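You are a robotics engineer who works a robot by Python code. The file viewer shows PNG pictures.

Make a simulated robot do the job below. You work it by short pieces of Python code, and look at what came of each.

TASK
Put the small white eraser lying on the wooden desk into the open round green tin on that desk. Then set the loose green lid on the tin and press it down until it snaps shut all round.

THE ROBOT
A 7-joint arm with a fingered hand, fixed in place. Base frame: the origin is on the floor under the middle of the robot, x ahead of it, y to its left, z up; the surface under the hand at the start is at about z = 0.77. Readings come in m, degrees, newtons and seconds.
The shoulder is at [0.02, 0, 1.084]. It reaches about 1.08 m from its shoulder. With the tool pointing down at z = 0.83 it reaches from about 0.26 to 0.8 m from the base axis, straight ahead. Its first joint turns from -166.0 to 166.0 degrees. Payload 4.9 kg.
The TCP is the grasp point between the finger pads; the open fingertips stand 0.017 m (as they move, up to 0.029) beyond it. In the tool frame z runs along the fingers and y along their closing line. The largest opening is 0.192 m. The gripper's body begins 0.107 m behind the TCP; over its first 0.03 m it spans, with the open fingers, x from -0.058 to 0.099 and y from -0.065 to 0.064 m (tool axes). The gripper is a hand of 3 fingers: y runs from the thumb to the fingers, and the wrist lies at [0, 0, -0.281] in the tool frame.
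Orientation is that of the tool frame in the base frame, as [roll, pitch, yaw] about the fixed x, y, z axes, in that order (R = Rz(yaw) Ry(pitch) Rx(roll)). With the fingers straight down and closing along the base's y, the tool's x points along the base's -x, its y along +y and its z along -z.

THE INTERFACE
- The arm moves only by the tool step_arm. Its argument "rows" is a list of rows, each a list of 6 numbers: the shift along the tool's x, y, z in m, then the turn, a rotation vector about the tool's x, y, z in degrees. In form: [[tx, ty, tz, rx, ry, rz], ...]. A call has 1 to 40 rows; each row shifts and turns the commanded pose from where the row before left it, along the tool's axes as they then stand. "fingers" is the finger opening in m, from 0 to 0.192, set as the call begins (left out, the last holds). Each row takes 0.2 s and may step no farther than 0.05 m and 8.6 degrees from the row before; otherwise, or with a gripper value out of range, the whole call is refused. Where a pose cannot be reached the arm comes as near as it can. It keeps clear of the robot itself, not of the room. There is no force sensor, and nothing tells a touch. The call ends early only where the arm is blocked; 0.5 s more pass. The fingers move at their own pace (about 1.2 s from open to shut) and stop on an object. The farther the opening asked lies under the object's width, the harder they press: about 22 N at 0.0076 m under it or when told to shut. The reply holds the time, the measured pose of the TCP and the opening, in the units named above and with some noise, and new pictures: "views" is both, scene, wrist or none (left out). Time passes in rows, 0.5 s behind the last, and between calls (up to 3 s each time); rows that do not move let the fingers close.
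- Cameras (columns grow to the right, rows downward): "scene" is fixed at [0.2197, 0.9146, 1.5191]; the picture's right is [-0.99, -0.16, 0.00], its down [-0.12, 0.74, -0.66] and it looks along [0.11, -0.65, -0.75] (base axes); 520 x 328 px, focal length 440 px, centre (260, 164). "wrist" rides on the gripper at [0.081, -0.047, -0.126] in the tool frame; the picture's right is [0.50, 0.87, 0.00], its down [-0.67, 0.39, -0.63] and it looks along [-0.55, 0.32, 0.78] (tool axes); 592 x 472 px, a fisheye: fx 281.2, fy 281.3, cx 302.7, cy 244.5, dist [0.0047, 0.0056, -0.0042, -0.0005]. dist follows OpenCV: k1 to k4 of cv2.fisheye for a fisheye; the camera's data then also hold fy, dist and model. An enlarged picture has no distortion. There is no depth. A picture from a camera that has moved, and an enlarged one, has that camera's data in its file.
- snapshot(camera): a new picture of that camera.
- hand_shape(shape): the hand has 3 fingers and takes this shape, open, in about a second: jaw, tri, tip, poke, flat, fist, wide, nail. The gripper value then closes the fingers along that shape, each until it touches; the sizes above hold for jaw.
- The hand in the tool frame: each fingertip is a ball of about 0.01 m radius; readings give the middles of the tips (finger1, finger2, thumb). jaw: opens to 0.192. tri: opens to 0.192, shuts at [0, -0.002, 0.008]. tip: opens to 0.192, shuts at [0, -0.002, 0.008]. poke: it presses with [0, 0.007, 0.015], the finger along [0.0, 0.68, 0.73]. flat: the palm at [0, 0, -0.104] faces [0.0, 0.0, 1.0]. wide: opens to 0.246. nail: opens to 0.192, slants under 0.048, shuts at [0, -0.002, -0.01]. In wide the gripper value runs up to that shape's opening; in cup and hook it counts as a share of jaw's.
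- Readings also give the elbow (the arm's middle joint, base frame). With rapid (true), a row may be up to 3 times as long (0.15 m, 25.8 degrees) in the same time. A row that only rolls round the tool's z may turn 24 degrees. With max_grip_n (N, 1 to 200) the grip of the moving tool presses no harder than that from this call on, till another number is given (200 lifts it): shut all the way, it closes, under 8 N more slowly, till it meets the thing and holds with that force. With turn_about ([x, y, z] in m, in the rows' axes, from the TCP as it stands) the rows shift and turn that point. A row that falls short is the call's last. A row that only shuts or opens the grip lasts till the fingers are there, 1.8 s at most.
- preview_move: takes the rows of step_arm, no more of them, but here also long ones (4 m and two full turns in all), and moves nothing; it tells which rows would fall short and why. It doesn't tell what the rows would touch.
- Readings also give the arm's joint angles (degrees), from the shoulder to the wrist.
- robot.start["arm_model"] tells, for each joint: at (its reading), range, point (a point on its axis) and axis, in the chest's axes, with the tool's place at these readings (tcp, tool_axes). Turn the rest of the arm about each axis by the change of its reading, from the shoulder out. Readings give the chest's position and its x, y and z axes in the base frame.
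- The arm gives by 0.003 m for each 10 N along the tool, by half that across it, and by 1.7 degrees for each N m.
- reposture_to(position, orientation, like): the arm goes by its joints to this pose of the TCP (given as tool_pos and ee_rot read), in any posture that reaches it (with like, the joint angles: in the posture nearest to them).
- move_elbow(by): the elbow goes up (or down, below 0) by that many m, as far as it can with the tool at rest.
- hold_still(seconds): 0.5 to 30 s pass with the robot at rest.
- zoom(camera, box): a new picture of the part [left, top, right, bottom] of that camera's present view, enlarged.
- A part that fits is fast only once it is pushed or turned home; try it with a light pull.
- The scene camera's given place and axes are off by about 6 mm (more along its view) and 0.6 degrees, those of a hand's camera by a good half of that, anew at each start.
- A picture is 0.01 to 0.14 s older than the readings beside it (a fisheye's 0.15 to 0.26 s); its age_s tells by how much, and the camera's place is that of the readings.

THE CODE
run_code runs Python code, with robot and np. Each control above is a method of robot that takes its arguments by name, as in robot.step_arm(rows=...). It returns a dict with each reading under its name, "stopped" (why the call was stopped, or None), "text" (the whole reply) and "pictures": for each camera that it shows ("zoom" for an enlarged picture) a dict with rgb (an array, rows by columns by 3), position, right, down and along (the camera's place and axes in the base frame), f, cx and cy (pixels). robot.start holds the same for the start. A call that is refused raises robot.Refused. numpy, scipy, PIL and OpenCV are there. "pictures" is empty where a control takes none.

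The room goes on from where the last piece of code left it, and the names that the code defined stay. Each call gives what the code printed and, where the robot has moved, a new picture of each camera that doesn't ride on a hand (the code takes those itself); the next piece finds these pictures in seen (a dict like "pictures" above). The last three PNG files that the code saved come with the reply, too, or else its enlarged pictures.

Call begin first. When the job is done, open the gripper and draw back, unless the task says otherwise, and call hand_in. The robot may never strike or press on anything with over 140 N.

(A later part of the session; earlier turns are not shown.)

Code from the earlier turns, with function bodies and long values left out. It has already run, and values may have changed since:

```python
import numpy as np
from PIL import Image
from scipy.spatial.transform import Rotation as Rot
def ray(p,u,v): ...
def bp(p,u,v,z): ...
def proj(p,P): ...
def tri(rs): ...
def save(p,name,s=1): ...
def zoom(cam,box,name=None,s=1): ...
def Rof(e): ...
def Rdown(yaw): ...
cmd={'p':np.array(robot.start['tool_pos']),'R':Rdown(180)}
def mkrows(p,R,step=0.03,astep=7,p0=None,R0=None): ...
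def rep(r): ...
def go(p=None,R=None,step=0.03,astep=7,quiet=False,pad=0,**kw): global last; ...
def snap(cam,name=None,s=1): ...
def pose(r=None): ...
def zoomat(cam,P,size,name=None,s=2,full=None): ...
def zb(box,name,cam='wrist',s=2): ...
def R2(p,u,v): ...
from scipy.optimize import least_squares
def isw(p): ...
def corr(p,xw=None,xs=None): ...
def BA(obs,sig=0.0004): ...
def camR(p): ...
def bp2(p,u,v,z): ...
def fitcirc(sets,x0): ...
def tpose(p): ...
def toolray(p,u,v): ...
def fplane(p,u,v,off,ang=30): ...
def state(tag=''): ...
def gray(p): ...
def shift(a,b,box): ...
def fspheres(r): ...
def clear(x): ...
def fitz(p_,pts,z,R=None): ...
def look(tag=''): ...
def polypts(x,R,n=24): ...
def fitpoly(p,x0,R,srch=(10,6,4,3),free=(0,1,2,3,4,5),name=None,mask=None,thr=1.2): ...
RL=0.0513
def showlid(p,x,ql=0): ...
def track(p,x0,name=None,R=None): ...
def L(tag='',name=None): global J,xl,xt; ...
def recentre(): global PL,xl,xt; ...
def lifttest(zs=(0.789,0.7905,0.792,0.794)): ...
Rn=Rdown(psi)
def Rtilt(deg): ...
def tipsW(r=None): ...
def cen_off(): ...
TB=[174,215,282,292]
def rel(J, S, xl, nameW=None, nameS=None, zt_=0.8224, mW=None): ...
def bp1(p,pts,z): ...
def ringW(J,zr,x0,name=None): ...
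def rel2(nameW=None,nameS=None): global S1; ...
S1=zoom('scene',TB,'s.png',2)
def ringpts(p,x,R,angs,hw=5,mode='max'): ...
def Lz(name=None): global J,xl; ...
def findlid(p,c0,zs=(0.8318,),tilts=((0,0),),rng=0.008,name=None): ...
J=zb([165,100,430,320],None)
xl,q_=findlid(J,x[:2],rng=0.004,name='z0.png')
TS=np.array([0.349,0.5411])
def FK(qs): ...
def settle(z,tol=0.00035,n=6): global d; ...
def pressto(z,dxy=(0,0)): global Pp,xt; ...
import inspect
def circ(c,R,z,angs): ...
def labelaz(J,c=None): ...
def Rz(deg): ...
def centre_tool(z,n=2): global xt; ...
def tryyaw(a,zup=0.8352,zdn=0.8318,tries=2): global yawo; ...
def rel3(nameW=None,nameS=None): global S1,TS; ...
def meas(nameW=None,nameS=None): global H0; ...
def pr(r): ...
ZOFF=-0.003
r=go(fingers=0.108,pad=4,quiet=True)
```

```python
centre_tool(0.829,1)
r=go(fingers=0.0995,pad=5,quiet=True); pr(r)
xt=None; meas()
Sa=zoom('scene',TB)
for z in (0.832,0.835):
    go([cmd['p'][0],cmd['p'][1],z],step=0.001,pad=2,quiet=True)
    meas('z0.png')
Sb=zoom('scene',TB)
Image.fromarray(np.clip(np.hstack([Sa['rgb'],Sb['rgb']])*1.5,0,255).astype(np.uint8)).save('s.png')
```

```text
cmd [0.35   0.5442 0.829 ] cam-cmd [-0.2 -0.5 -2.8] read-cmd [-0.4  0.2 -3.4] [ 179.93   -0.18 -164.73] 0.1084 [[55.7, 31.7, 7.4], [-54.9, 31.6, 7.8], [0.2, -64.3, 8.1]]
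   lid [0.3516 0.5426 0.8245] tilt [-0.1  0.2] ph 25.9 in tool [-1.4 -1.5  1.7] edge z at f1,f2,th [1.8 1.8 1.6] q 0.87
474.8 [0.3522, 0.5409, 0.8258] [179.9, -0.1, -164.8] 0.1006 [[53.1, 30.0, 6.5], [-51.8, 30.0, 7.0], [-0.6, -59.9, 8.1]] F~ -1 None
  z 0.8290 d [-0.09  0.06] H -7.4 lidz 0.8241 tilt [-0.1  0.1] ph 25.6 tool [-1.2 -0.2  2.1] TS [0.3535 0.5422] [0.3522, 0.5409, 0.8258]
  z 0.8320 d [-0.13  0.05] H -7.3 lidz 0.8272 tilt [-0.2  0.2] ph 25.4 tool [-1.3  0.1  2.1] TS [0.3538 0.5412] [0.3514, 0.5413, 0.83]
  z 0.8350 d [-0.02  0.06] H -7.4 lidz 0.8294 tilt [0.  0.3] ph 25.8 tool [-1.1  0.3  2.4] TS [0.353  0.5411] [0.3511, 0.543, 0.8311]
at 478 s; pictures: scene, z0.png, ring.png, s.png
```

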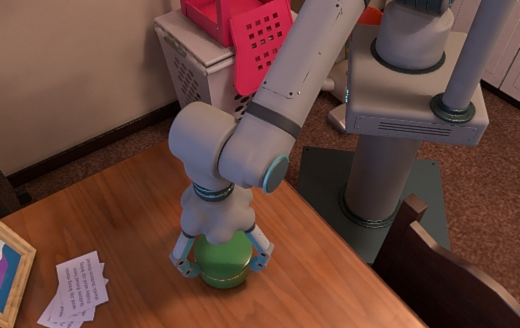

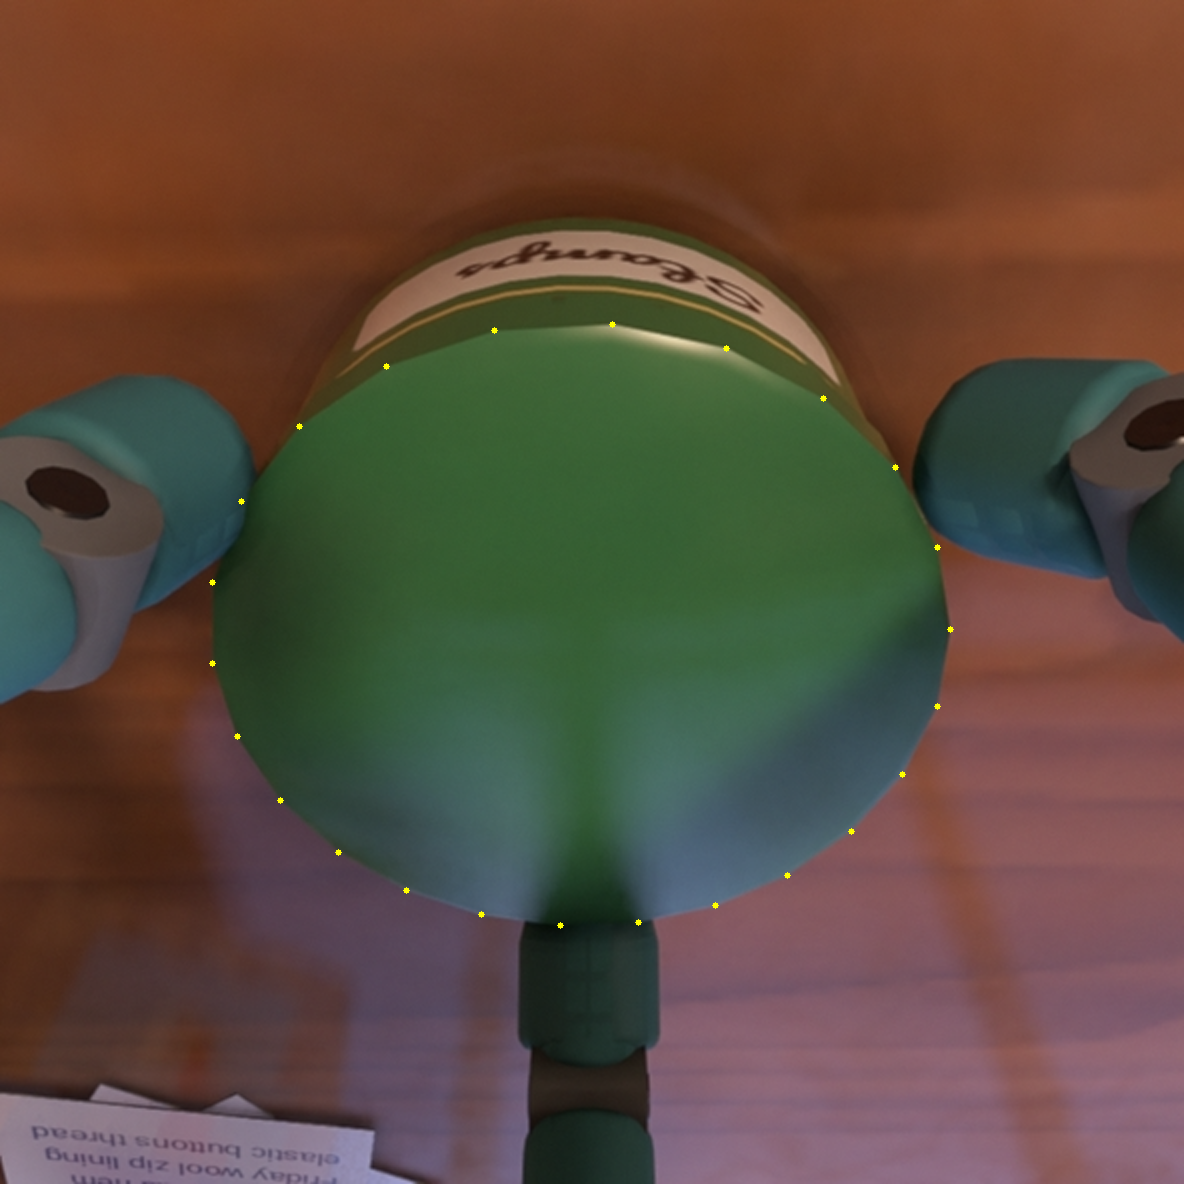

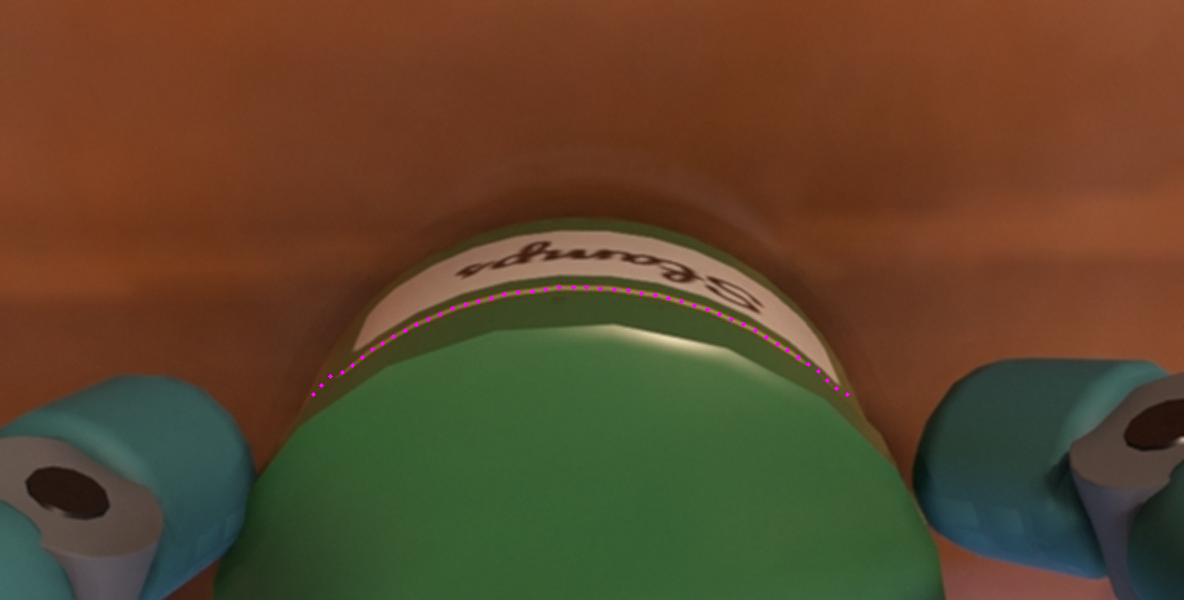

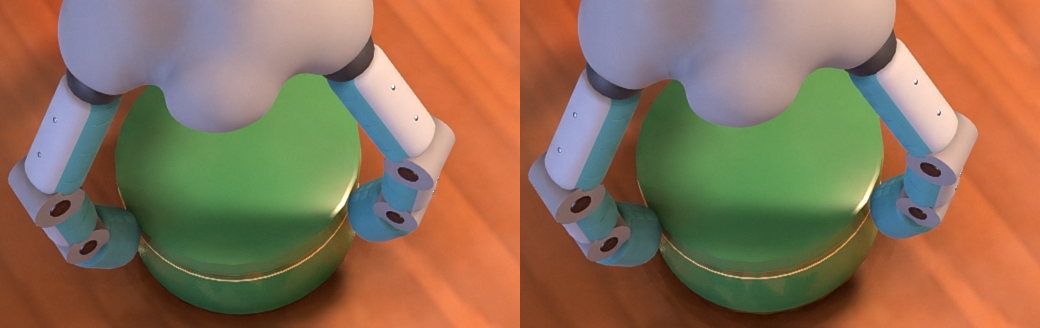

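```python
go([cmd['p'][0]-0.002,cmd['p'][1]-0.001,0.835],step=0.001,pad=1,quiet=True)
go([cmd['p'][0],cmd['p'][1],0.8285],step=0.001,pad=2,quiet=True)
meas()
r=go(fingers=0.118,pad=5,quiet=True); pr(r)
xt=None; meas()
go([cmd['p'][0],cmd['p'][1],0.86],step=0.005,pad=1,quiet=True)
WB=[175,115,430,315]
xt=None; meas('z0.png','s.png')
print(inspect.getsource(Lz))
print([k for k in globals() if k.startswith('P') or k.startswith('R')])
```

```text
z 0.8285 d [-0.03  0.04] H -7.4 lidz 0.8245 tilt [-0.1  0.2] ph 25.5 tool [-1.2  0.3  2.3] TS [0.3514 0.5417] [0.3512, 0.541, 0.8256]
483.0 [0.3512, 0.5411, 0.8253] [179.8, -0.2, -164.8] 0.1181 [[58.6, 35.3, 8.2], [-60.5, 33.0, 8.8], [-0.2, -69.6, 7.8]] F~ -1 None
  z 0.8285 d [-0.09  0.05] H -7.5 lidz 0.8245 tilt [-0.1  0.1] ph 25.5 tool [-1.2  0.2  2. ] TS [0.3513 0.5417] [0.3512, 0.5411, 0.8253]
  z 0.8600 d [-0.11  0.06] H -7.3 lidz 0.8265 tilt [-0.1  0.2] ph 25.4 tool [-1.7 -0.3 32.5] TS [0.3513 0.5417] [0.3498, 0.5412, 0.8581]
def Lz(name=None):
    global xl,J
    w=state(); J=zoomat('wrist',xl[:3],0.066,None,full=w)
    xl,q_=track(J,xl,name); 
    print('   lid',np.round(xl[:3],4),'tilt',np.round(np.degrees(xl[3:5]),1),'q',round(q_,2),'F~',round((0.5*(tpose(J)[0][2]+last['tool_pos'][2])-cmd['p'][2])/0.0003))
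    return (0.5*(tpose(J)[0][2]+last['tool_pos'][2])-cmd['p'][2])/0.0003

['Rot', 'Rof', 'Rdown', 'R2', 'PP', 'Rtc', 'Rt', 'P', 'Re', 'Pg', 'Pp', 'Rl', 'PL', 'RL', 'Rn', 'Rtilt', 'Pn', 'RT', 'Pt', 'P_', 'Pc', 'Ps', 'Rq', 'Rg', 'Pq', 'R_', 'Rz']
at 485 s; pictures: scene, z0.png, ring.png, s.png
```

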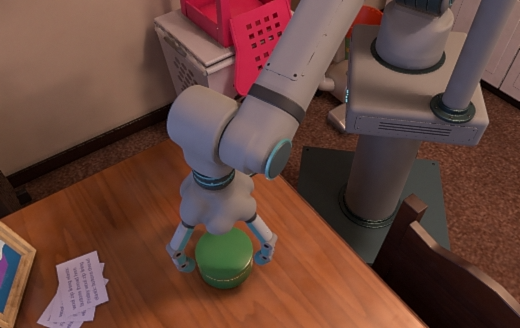

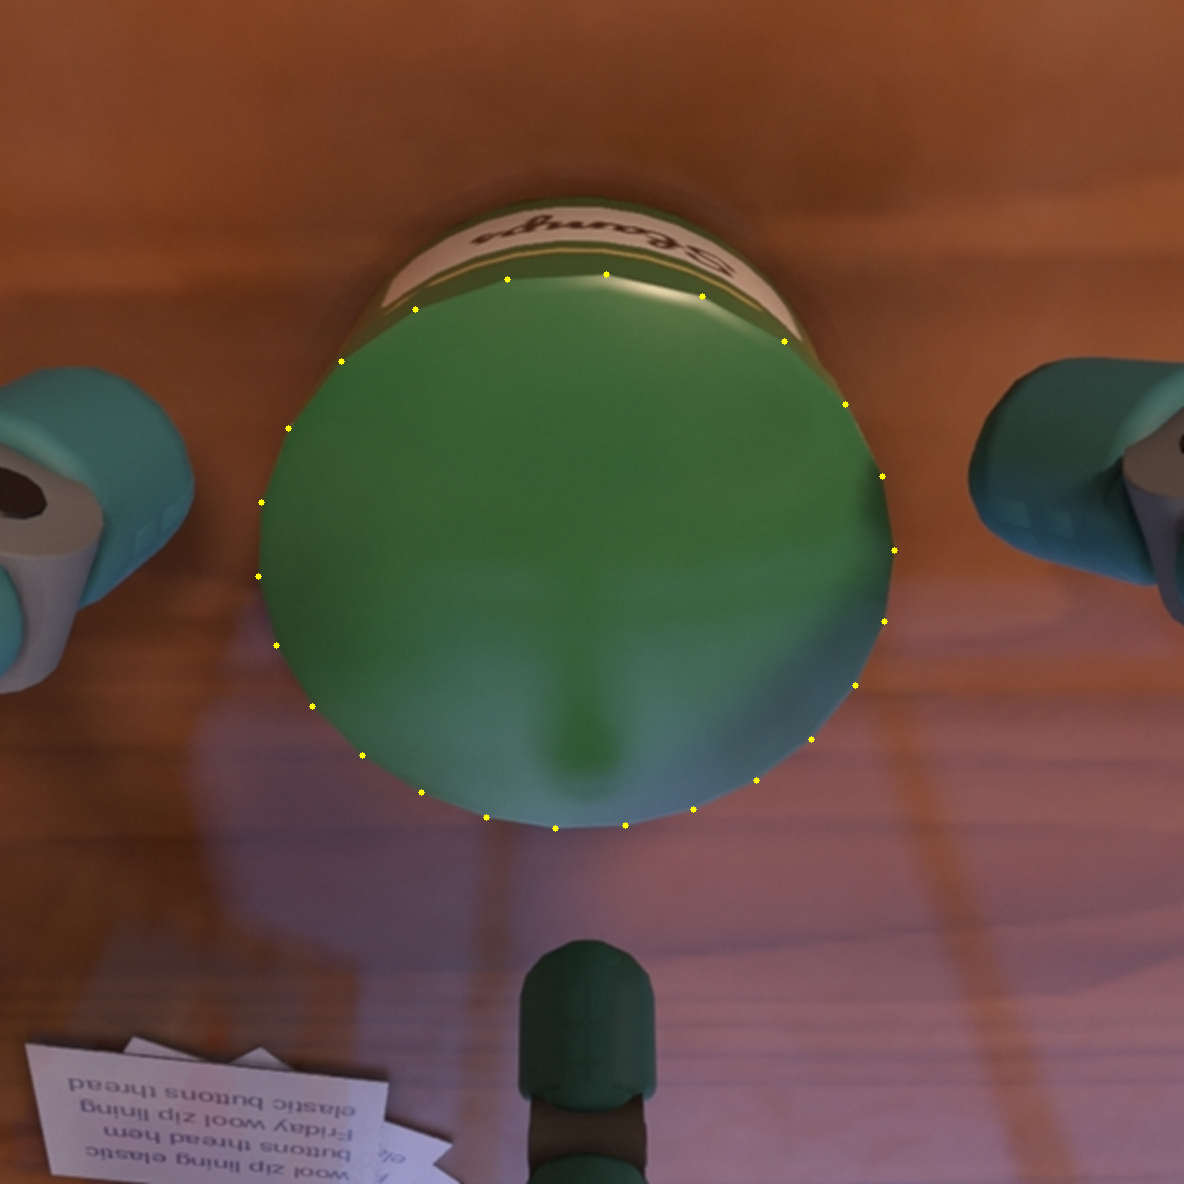

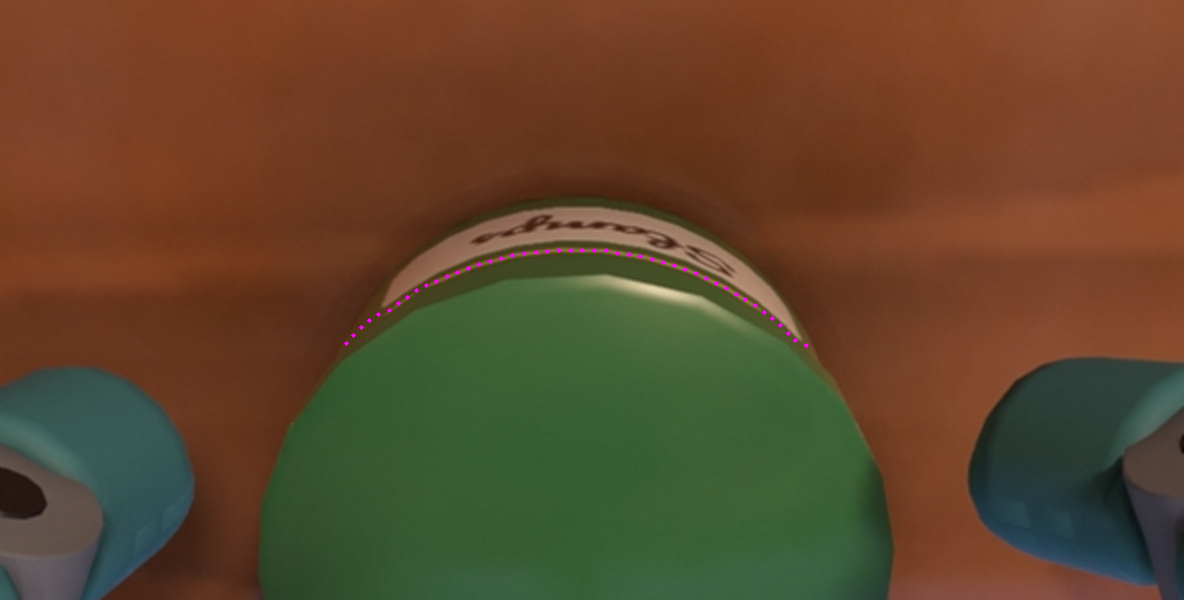

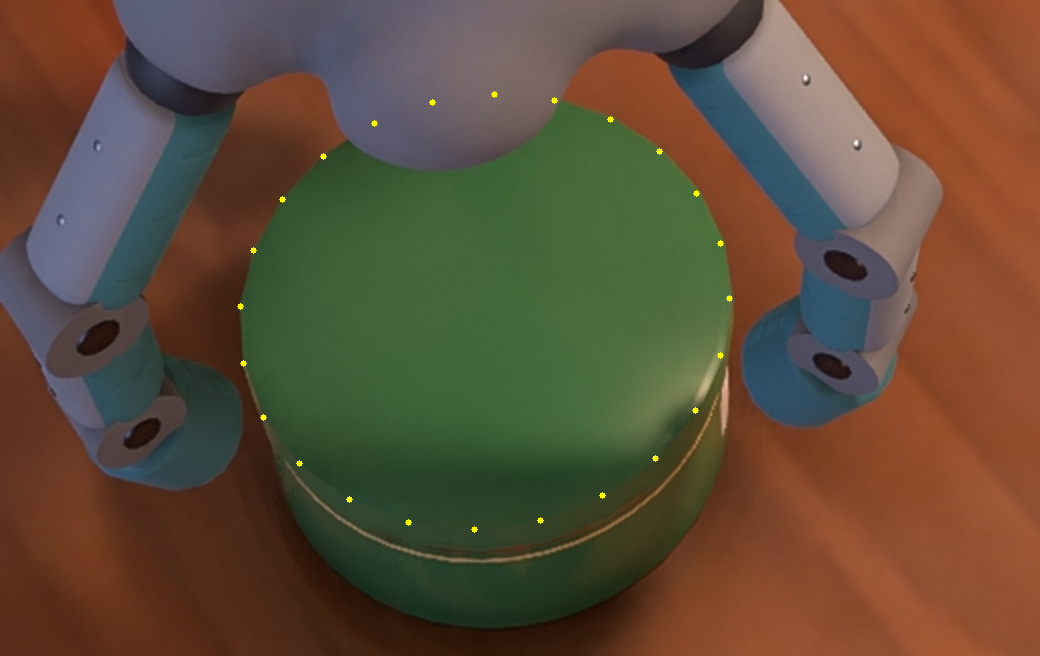

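```python
go([cmd['p'][0],cmd['p'][1],0.90],step=0.01,pad=1,quiet=True)
r=robot.hand_shape(shape='poke'); last=r; pr(r)
r=go([0.3505,0.542,0.856],step=0.01,pad=3,quiet=True); pr(r)
w=snap('wrist'); save(w,'w.png',1.5)
xl[2]=0.8243
Lz('z0.png'); print(np.array(last['tool_pos'])-cmd['p'])
```

```text
487.5 [0.3503, 0.5411, 0.8971] [179.8, -0.3, -164.7] 0.0001 [[24.3, 12.7, -38.8], [-22.6, 13.0, -37.6], [0.1, 2.6, 7.1]] F~ 0 None
489.3 [0.3525, 0.5412, 0.8526] [179.9, -0.1, -164.7] 0.0001 [[24.1, 13.2, -39.2], [-25.0, 13.4, -38.7], [-0.3, 0.1, 8.5]] F~ -1 None
 cmd [0.3505 0.542  0.856 ] cam-cmd [ 1.9  0.3 -0.9] read-cmd [ 2.  -0.8 -3.4] [ 1.7993e+02 -1.5000e-01 -1.6479e+02] 0.0001 [[24.1, 13.2, -39.2], [-25.0, 13.4, -38.7], [-0.3, 0.1, 8.5]]
   lid [0.3519 0.5427 0.824 ] tilt [-0.1 -3.7] q 0.31 F~ -7
[ 0.002  -0.0008 -0.0034]
at 489 s; pictures: scene, w.png, z0.png
```

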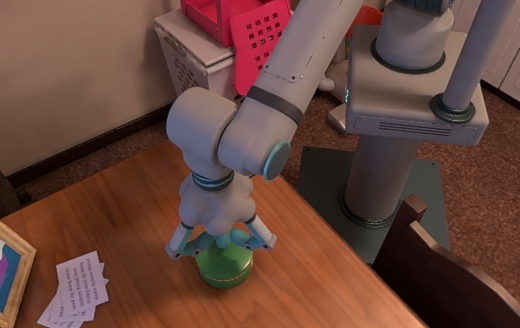

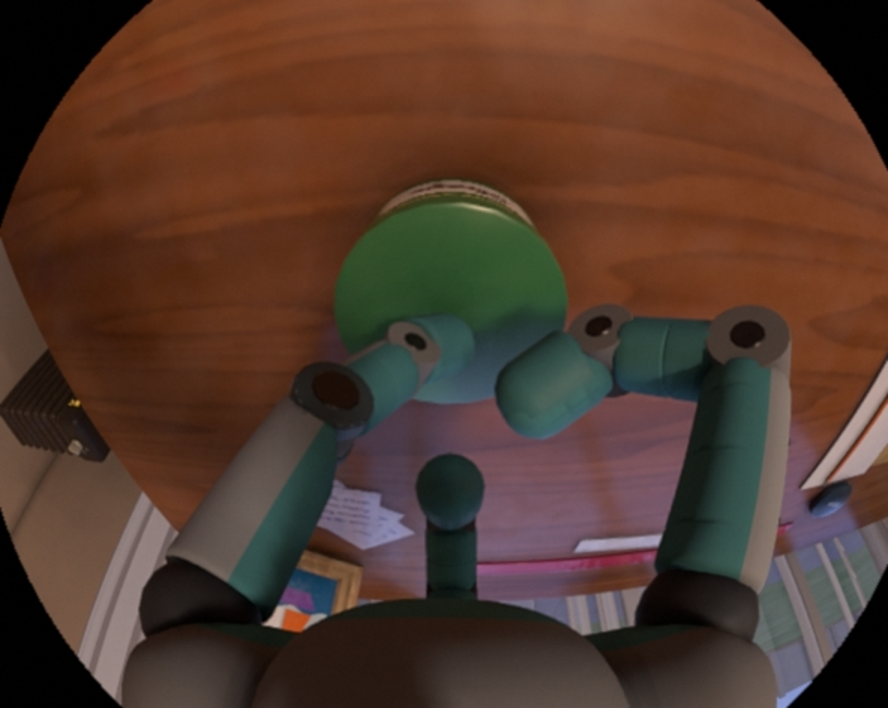

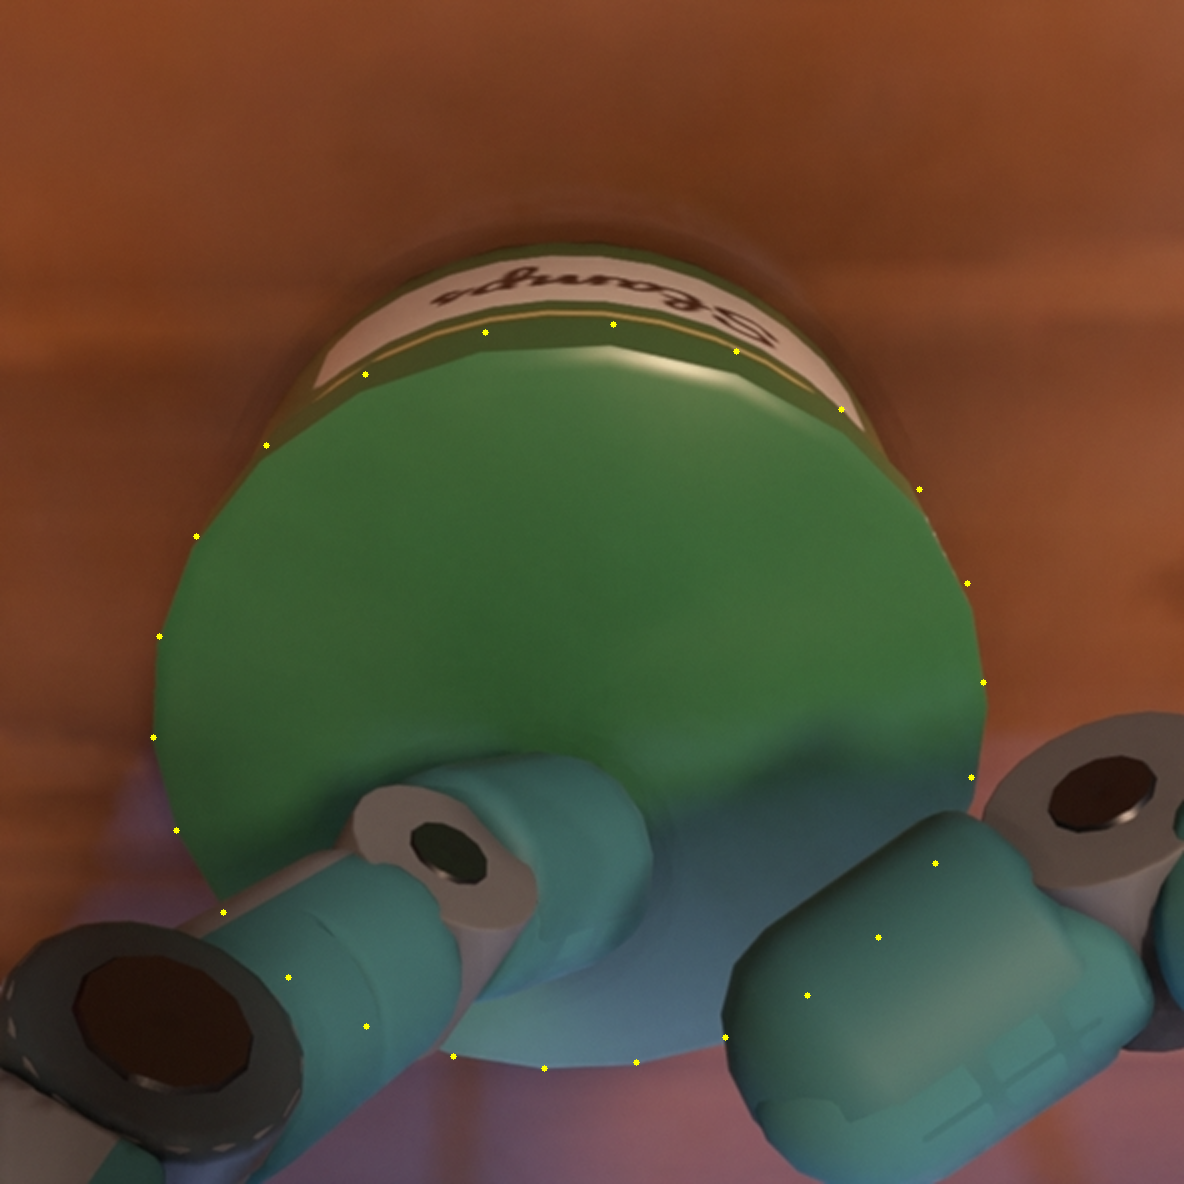

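```python
def sc(name=None):
    global TS,S1
    S1=zoom('scene',TB)
    for hw in (10,4,2):
        pts=ringpts(S1,np.r_[TS,0.807],0.0497,np.radians(np.arange(72,150,3)),hw=hw); P_=bp1(S1,pts,0.807)
        s=least_squares(lambda x:(np.hypot(*(P_-x).T)-0.0497)*1000,TS,loss='cauchy',f_scale=0.1); TS=s.x
    x0=np.r_[TS,0.8241,0,0,np.radians(PH)]
    xs,qs=fitpoly(S1,x0,RL,free=(2,5),srch=(5,3,2),name=name)
    print('   tin',np.round(TS,4),'res %.2f'%np.median(np.abs(s.fun)),'lid top %.4f'%xs[2],'ph %.1f'%np.degrees(xs[5]),'q %.2f'%qs)
    return xs
PH=25.5
def poke(rad,az,F=48):
    p=TS+rad*np.array([np.cos(np.radians(az)),np.sin(np.radians(az))])-np.array([0.0012,0.0])
    r=go([p[0],p[1],0.854],step=0.015,pad=1,quiet=True)
    zt=0.8425-ZOFF
    r=go([p[0],p[1],zt],step=0.003,quiet=True)
    r=go([p[0],p[1],zt-F*0.0003],step=0.001,pad=4,quiet=True); pr(r); sc('z0.png')
    r=go([p[0],p[1],zt+0.001],step=0.0007,pad=2,quiet=True)
    r=go([p[0],p[1],0.854],step=0.003,pad=1,quiet=True); pr(r); sc('s.png')
sc()
poke(0,0,52)
```

```text
tin [0.3513 0.5417] res 0.01 lid top 0.8242 ph 24.8 q 0.42
495.1 [0.351, 0.5425, 0.8415] [179.5, 0.1, -164.8] 0.0001 [[24.1, 13.2, -39.2], [-25.0, 13.4, -38.7], [0.4, 2.1, 6.7]] F~ 49 None
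   tin [0.3514 0.5454] res 0.02 lid top 0.8245 ph 27.0 q 0.44
501.5 [0.3502, 0.5398, 0.8518] [179.8, 0.0, -164.8] 0.0001 [[24.1, 13.2, -39.2], [-25.0, 13.4, -38.7], [-0.2, -0.3, 7.9]] F~ 3 None
   tin [0.3523 0.5398] res 0.03 lid top 0.8245 ph 25.0 q 0.36
at 502 s; pictures: scene, z0.png, s.png
```

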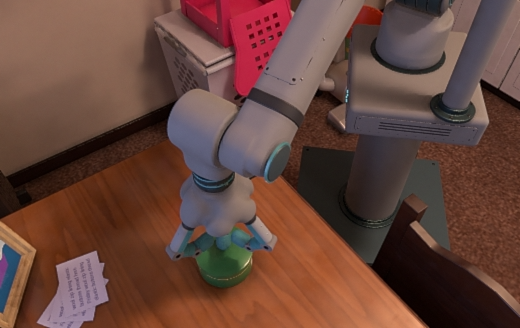

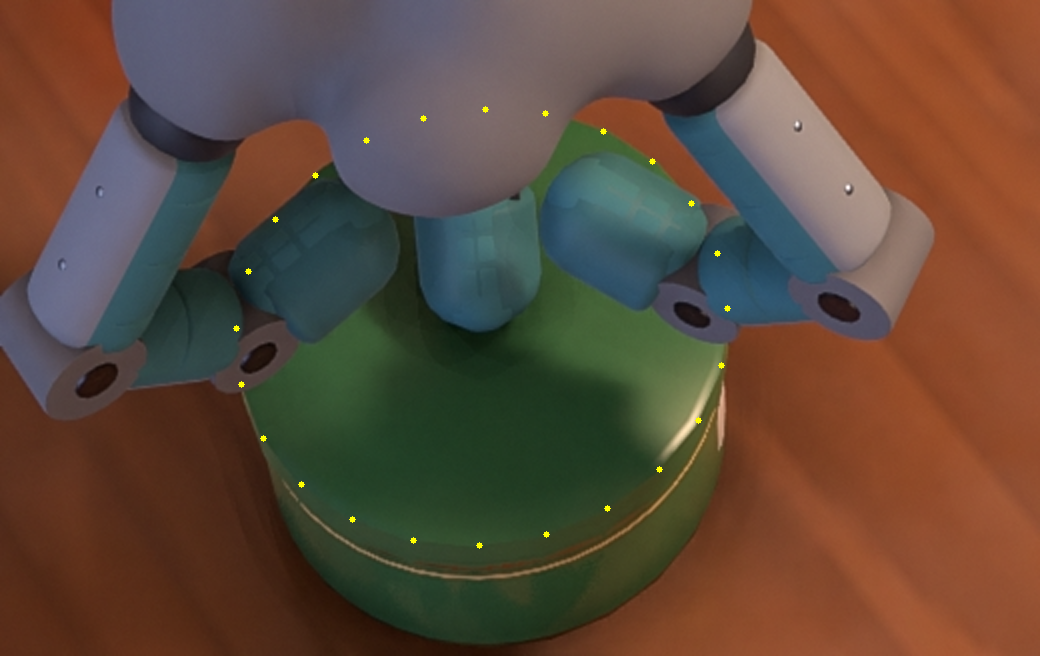

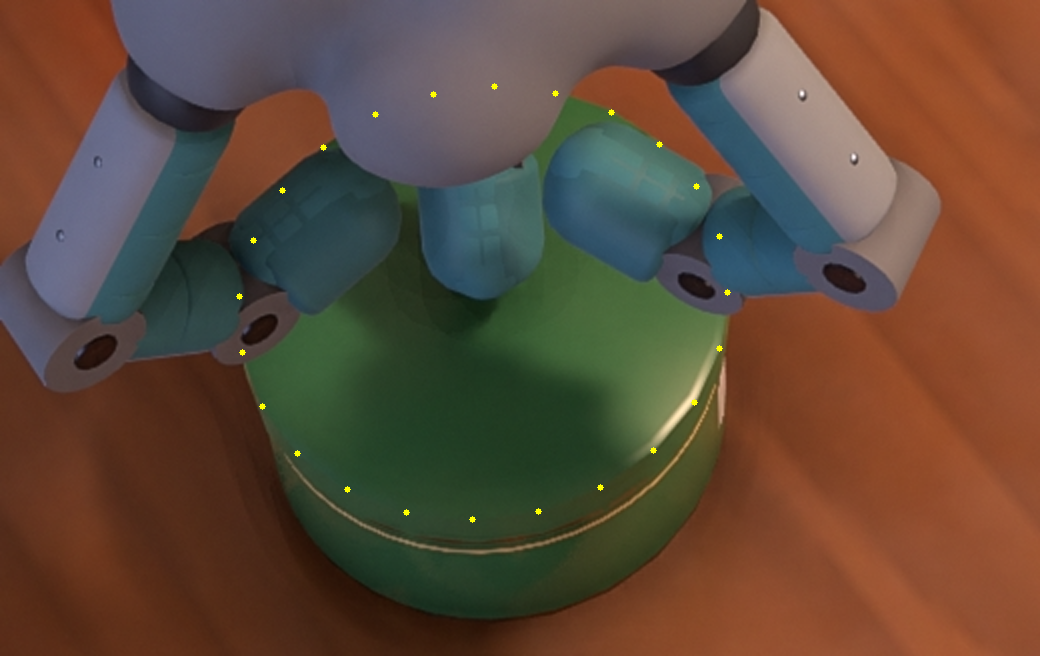

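```python
poke(0.037,15,45)
poke(0.037,195,45)
```

```text
507.4 [0.3891, 0.5505, 0.8414] [179.5, 0.1, -164.7] 0.0001 [[24.1, 13.2, -39.2], [-25.0, 13.4, -38.7], [-1.0, 1.3, 7.0]] F~ 41 None
   tin [0.3533 0.5428] res 0.00 lid top 0.8243 ph 26.3 q 0.51
513.2 [0.3861, 0.5476, 0.8511] [179.9, -0.1, -164.7] 0.0001 [[24.1, 13.2, -39.2], [-25.0, 13.4, -38.7], [-0.4, 0.4, 7.4]] F~ 0 None
   tin [0.3537 0.5378] res 0.01 lid top 0.8244 ph 25.0 q 0.54
519.9 [0.3183, 0.5293, 0.8406] [179.6, 0.3, -164.7] 0.0001 [[24.1, 13.2, -39.2], [-25.0, 13.4, -38.7], [0.2, 1.8, 7.1]] F~ 39 None
   tin [0.354 0.54 ] res 0.01 lid top 0.8240 ph 25.3 q 0.41
526.0 [0.3164, 0.5277, 0.8508] [179.8, -0.2, -164.6] 0.0001 [[24.1, 13.2, -39.2], [-25.0, 13.4, -38.7], [-0.3, 0.1, 8.3]] F~ -1 None
   tin [0.355  0.5349] res 0.03 lid top 0.8243 ph 26.1 q 0.45
at 526 s; pictures: scene, z0.png, s.png
```

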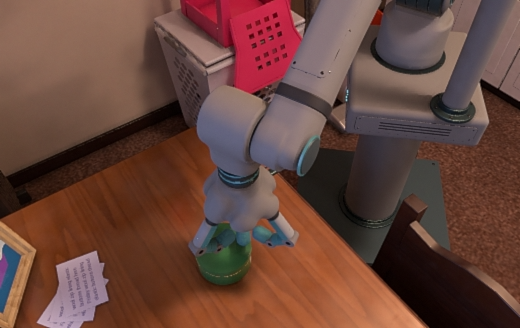

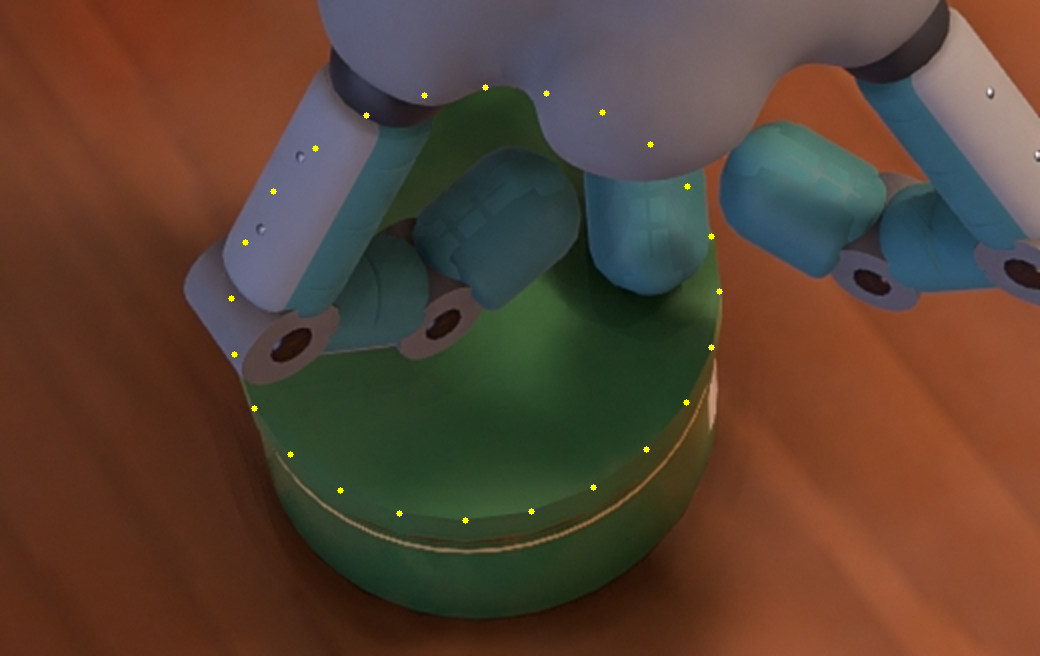

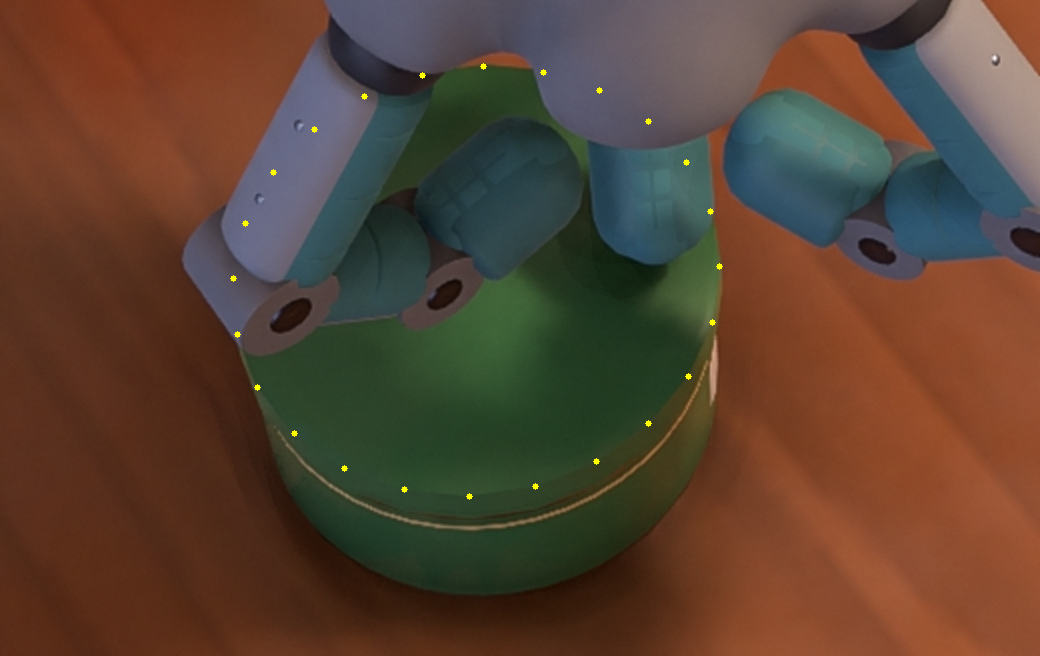

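```python
go([TS[0],TS[1],0.865],step=0.02,quiet=True)
r=go(R=Rz(-90)@Rn,astep=8,pad=2,quiet=True); pr(r); print(r['joint angles'])
T0=TS.copy(); sc('s.png')
if np.linalg.norm(TS-T0)<0.002 and not r['stopped']:
    poke(0.037,285,45)
```

```text
530.0 [0.3567, 0.5342, 0.862] [-179.9, -0.1, 105.1] 0.0001 [[24.1, 13.2, -39.2], [-25.0, 13.4, -38.7], [-0.3, 0.1, 8.3]] F~ 0 None
[-64.0, 29.9, 17.1, 75.3, 0.1, 57.8, 48.8]
   tin [0.355  0.5349] res 0.01 lid top 0.8244 ph 25.8 q 0.43
536.1 [0.3668, 0.5009, 0.842] [179.5, -0.4, 105.3] 0.0001 [[24.1, 13.2, -39.2], [-25.0, 13.4, -38.7], [0.1, 2.6, 6.3]] F~ 43 None
   tin [0.3574 0.5381] res 0.01 lid top 0.8246 ph 27.4 q 0.50
542.0 [0.3636, 0.4977, 0.8498] [-179.9, 0.0, 105.4] 0.0001 [[24.1, 13.2, -39.2], [-25.0, 13.4, -38.7], [0.0, 1.1, 8.2]] F~ -4 None
   tin [0.3519 0.5353] res 0.01 lid top 0.8246 ph 22.5 q 0.48
at 542 s; pictures: scene, z0.png, s.png
```

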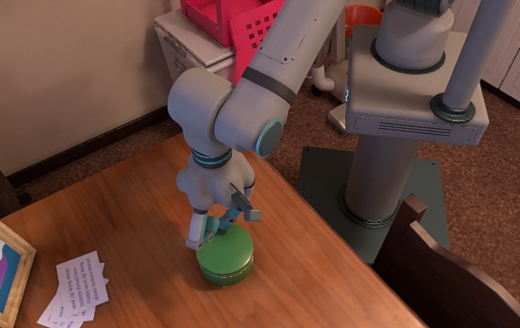

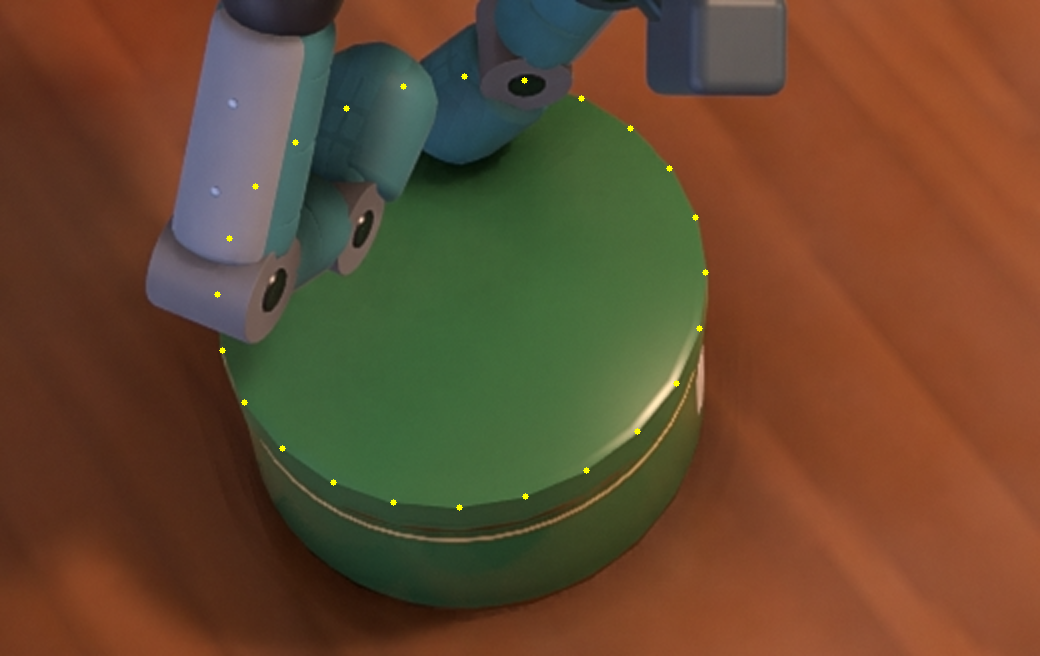

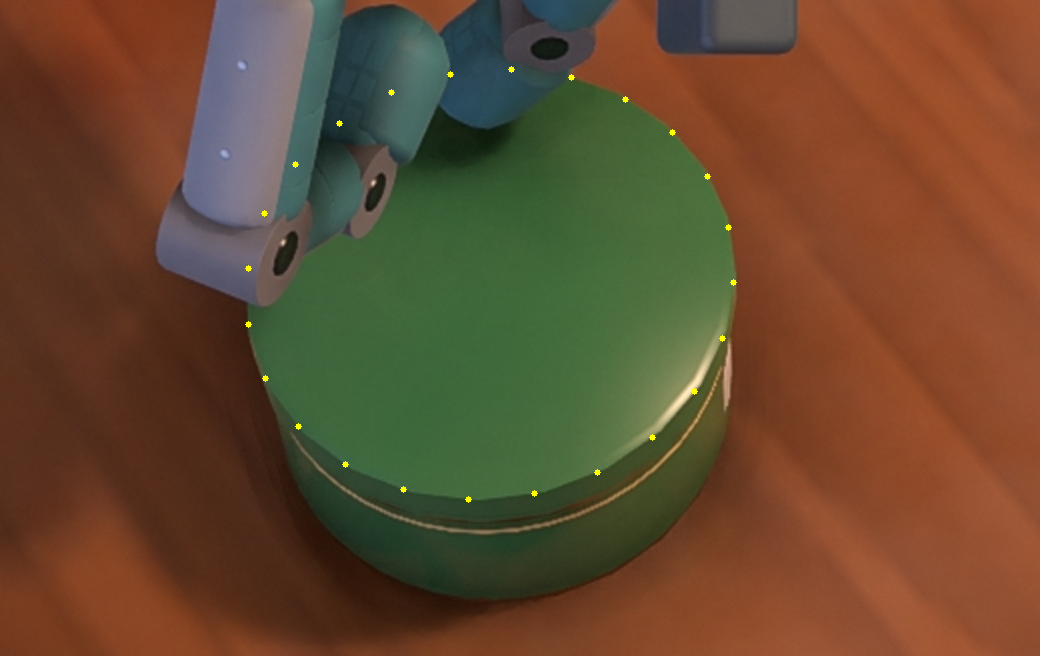

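```python
PH=23
poke(0.037,105,45)
go([TS[0],TS[1],0.90],step=0.015,quiet=True)
r=go(R=Rn,astep=8,pad=1,quiet=True)
r=robot.hand_shape(shape='tri'); last=r; pr(r)
xs=sc('s.png')
```

```text
548.3 [0.3435, 0.573, 0.8399] [179.7, -0.2, 105.3] 0.0001 [[24.1, 13.2, -39.2], [-25.0, 13.4, -38.7], [-0.7, 0.2, 6.3]] F~ 36 None
   tin [0.3529 0.5382] res 0.00 lid top 0.8242 ph 23.3 q 0.27
554.2 [0.3412, 0.5698, 0.85] [-179.9, 0.0, 105.3] 0.0001 [[24.1, 13.2, -39.2], [-25.0, 13.4, -38.7], [0.3, 0.3, 8.8]] F~ -3 None
   tin [0.3487 0.536 ] res 0.02 lid top 0.8243 ph 24.2 q 0.29
559.1 [0.3496, 0.5343, 0.8958] [179.9, -0.2, -164.7] 0.1847 [[89.2, 52.7, 8.1], [-89.6, 51.9, 8.4], [0.3, -101.0, 9.8]] F~ -4 None
   tin [0.3487 0.5361] res 0.01 lid top 0.8249 ph 26.7 q 0.67
at 559 s; pictures: scene, z0.png, s.png
```

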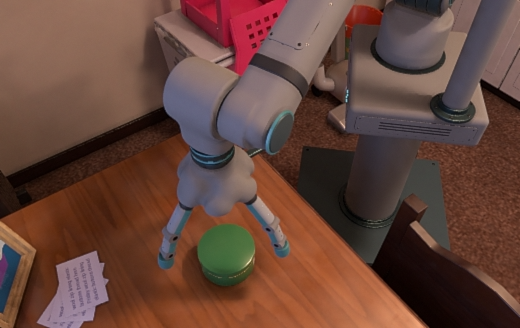

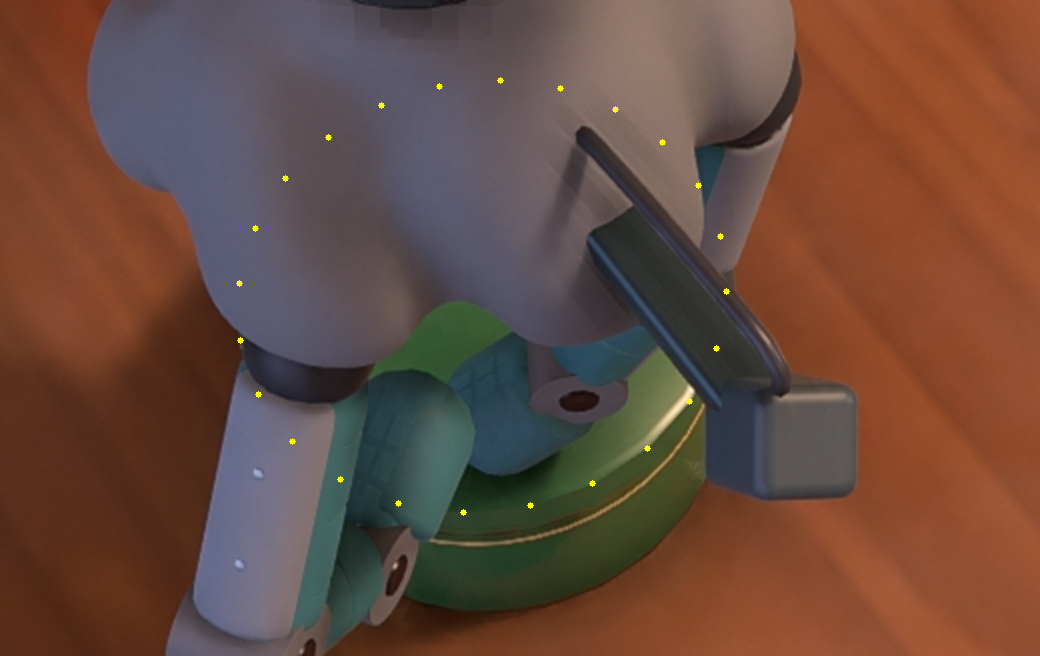

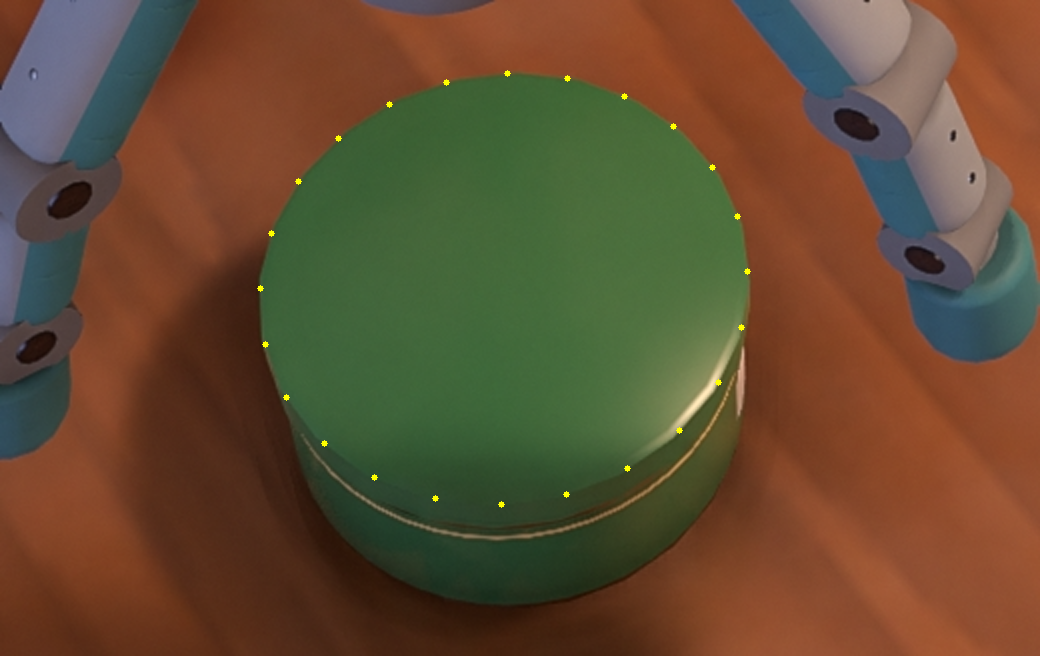

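```python
ZOFF=-0.004
r=go([TS[0]-0.0005,TS[1]+0.0012,0.858],step=0.01,pad=5,fingers=0.062,quiet=True); pr(r)
xl[:]=[TS[0],TS[1],0.8243,0,0,np.radians(26.7)]; xt=None
meas('z0.png')
print(labelaz(J))
```

```text
561.8 [0.3497, 0.5374, 0.8544] [179.9, -0.2, -164.7] 0.0639 [[33.0, 19.5, 7.5], [-33.3, 19.2, 6.5], [-0.4, -42.4, 6.9]] F~ 1 None
  z 0.8580 d [0.07 0.03] H -7.2 lidz 0.8246 tilt [-0.2  0.4] ph 24.2 tool [ 0.5 -0.9 30.2] TS [0.3488 0.5361] [0.3497, 0.5374, 0.8544]
[[175.5, 261.2], [175.8, 259.5]]
at 562 s; pictures: scene, z0.png, ring.png
```

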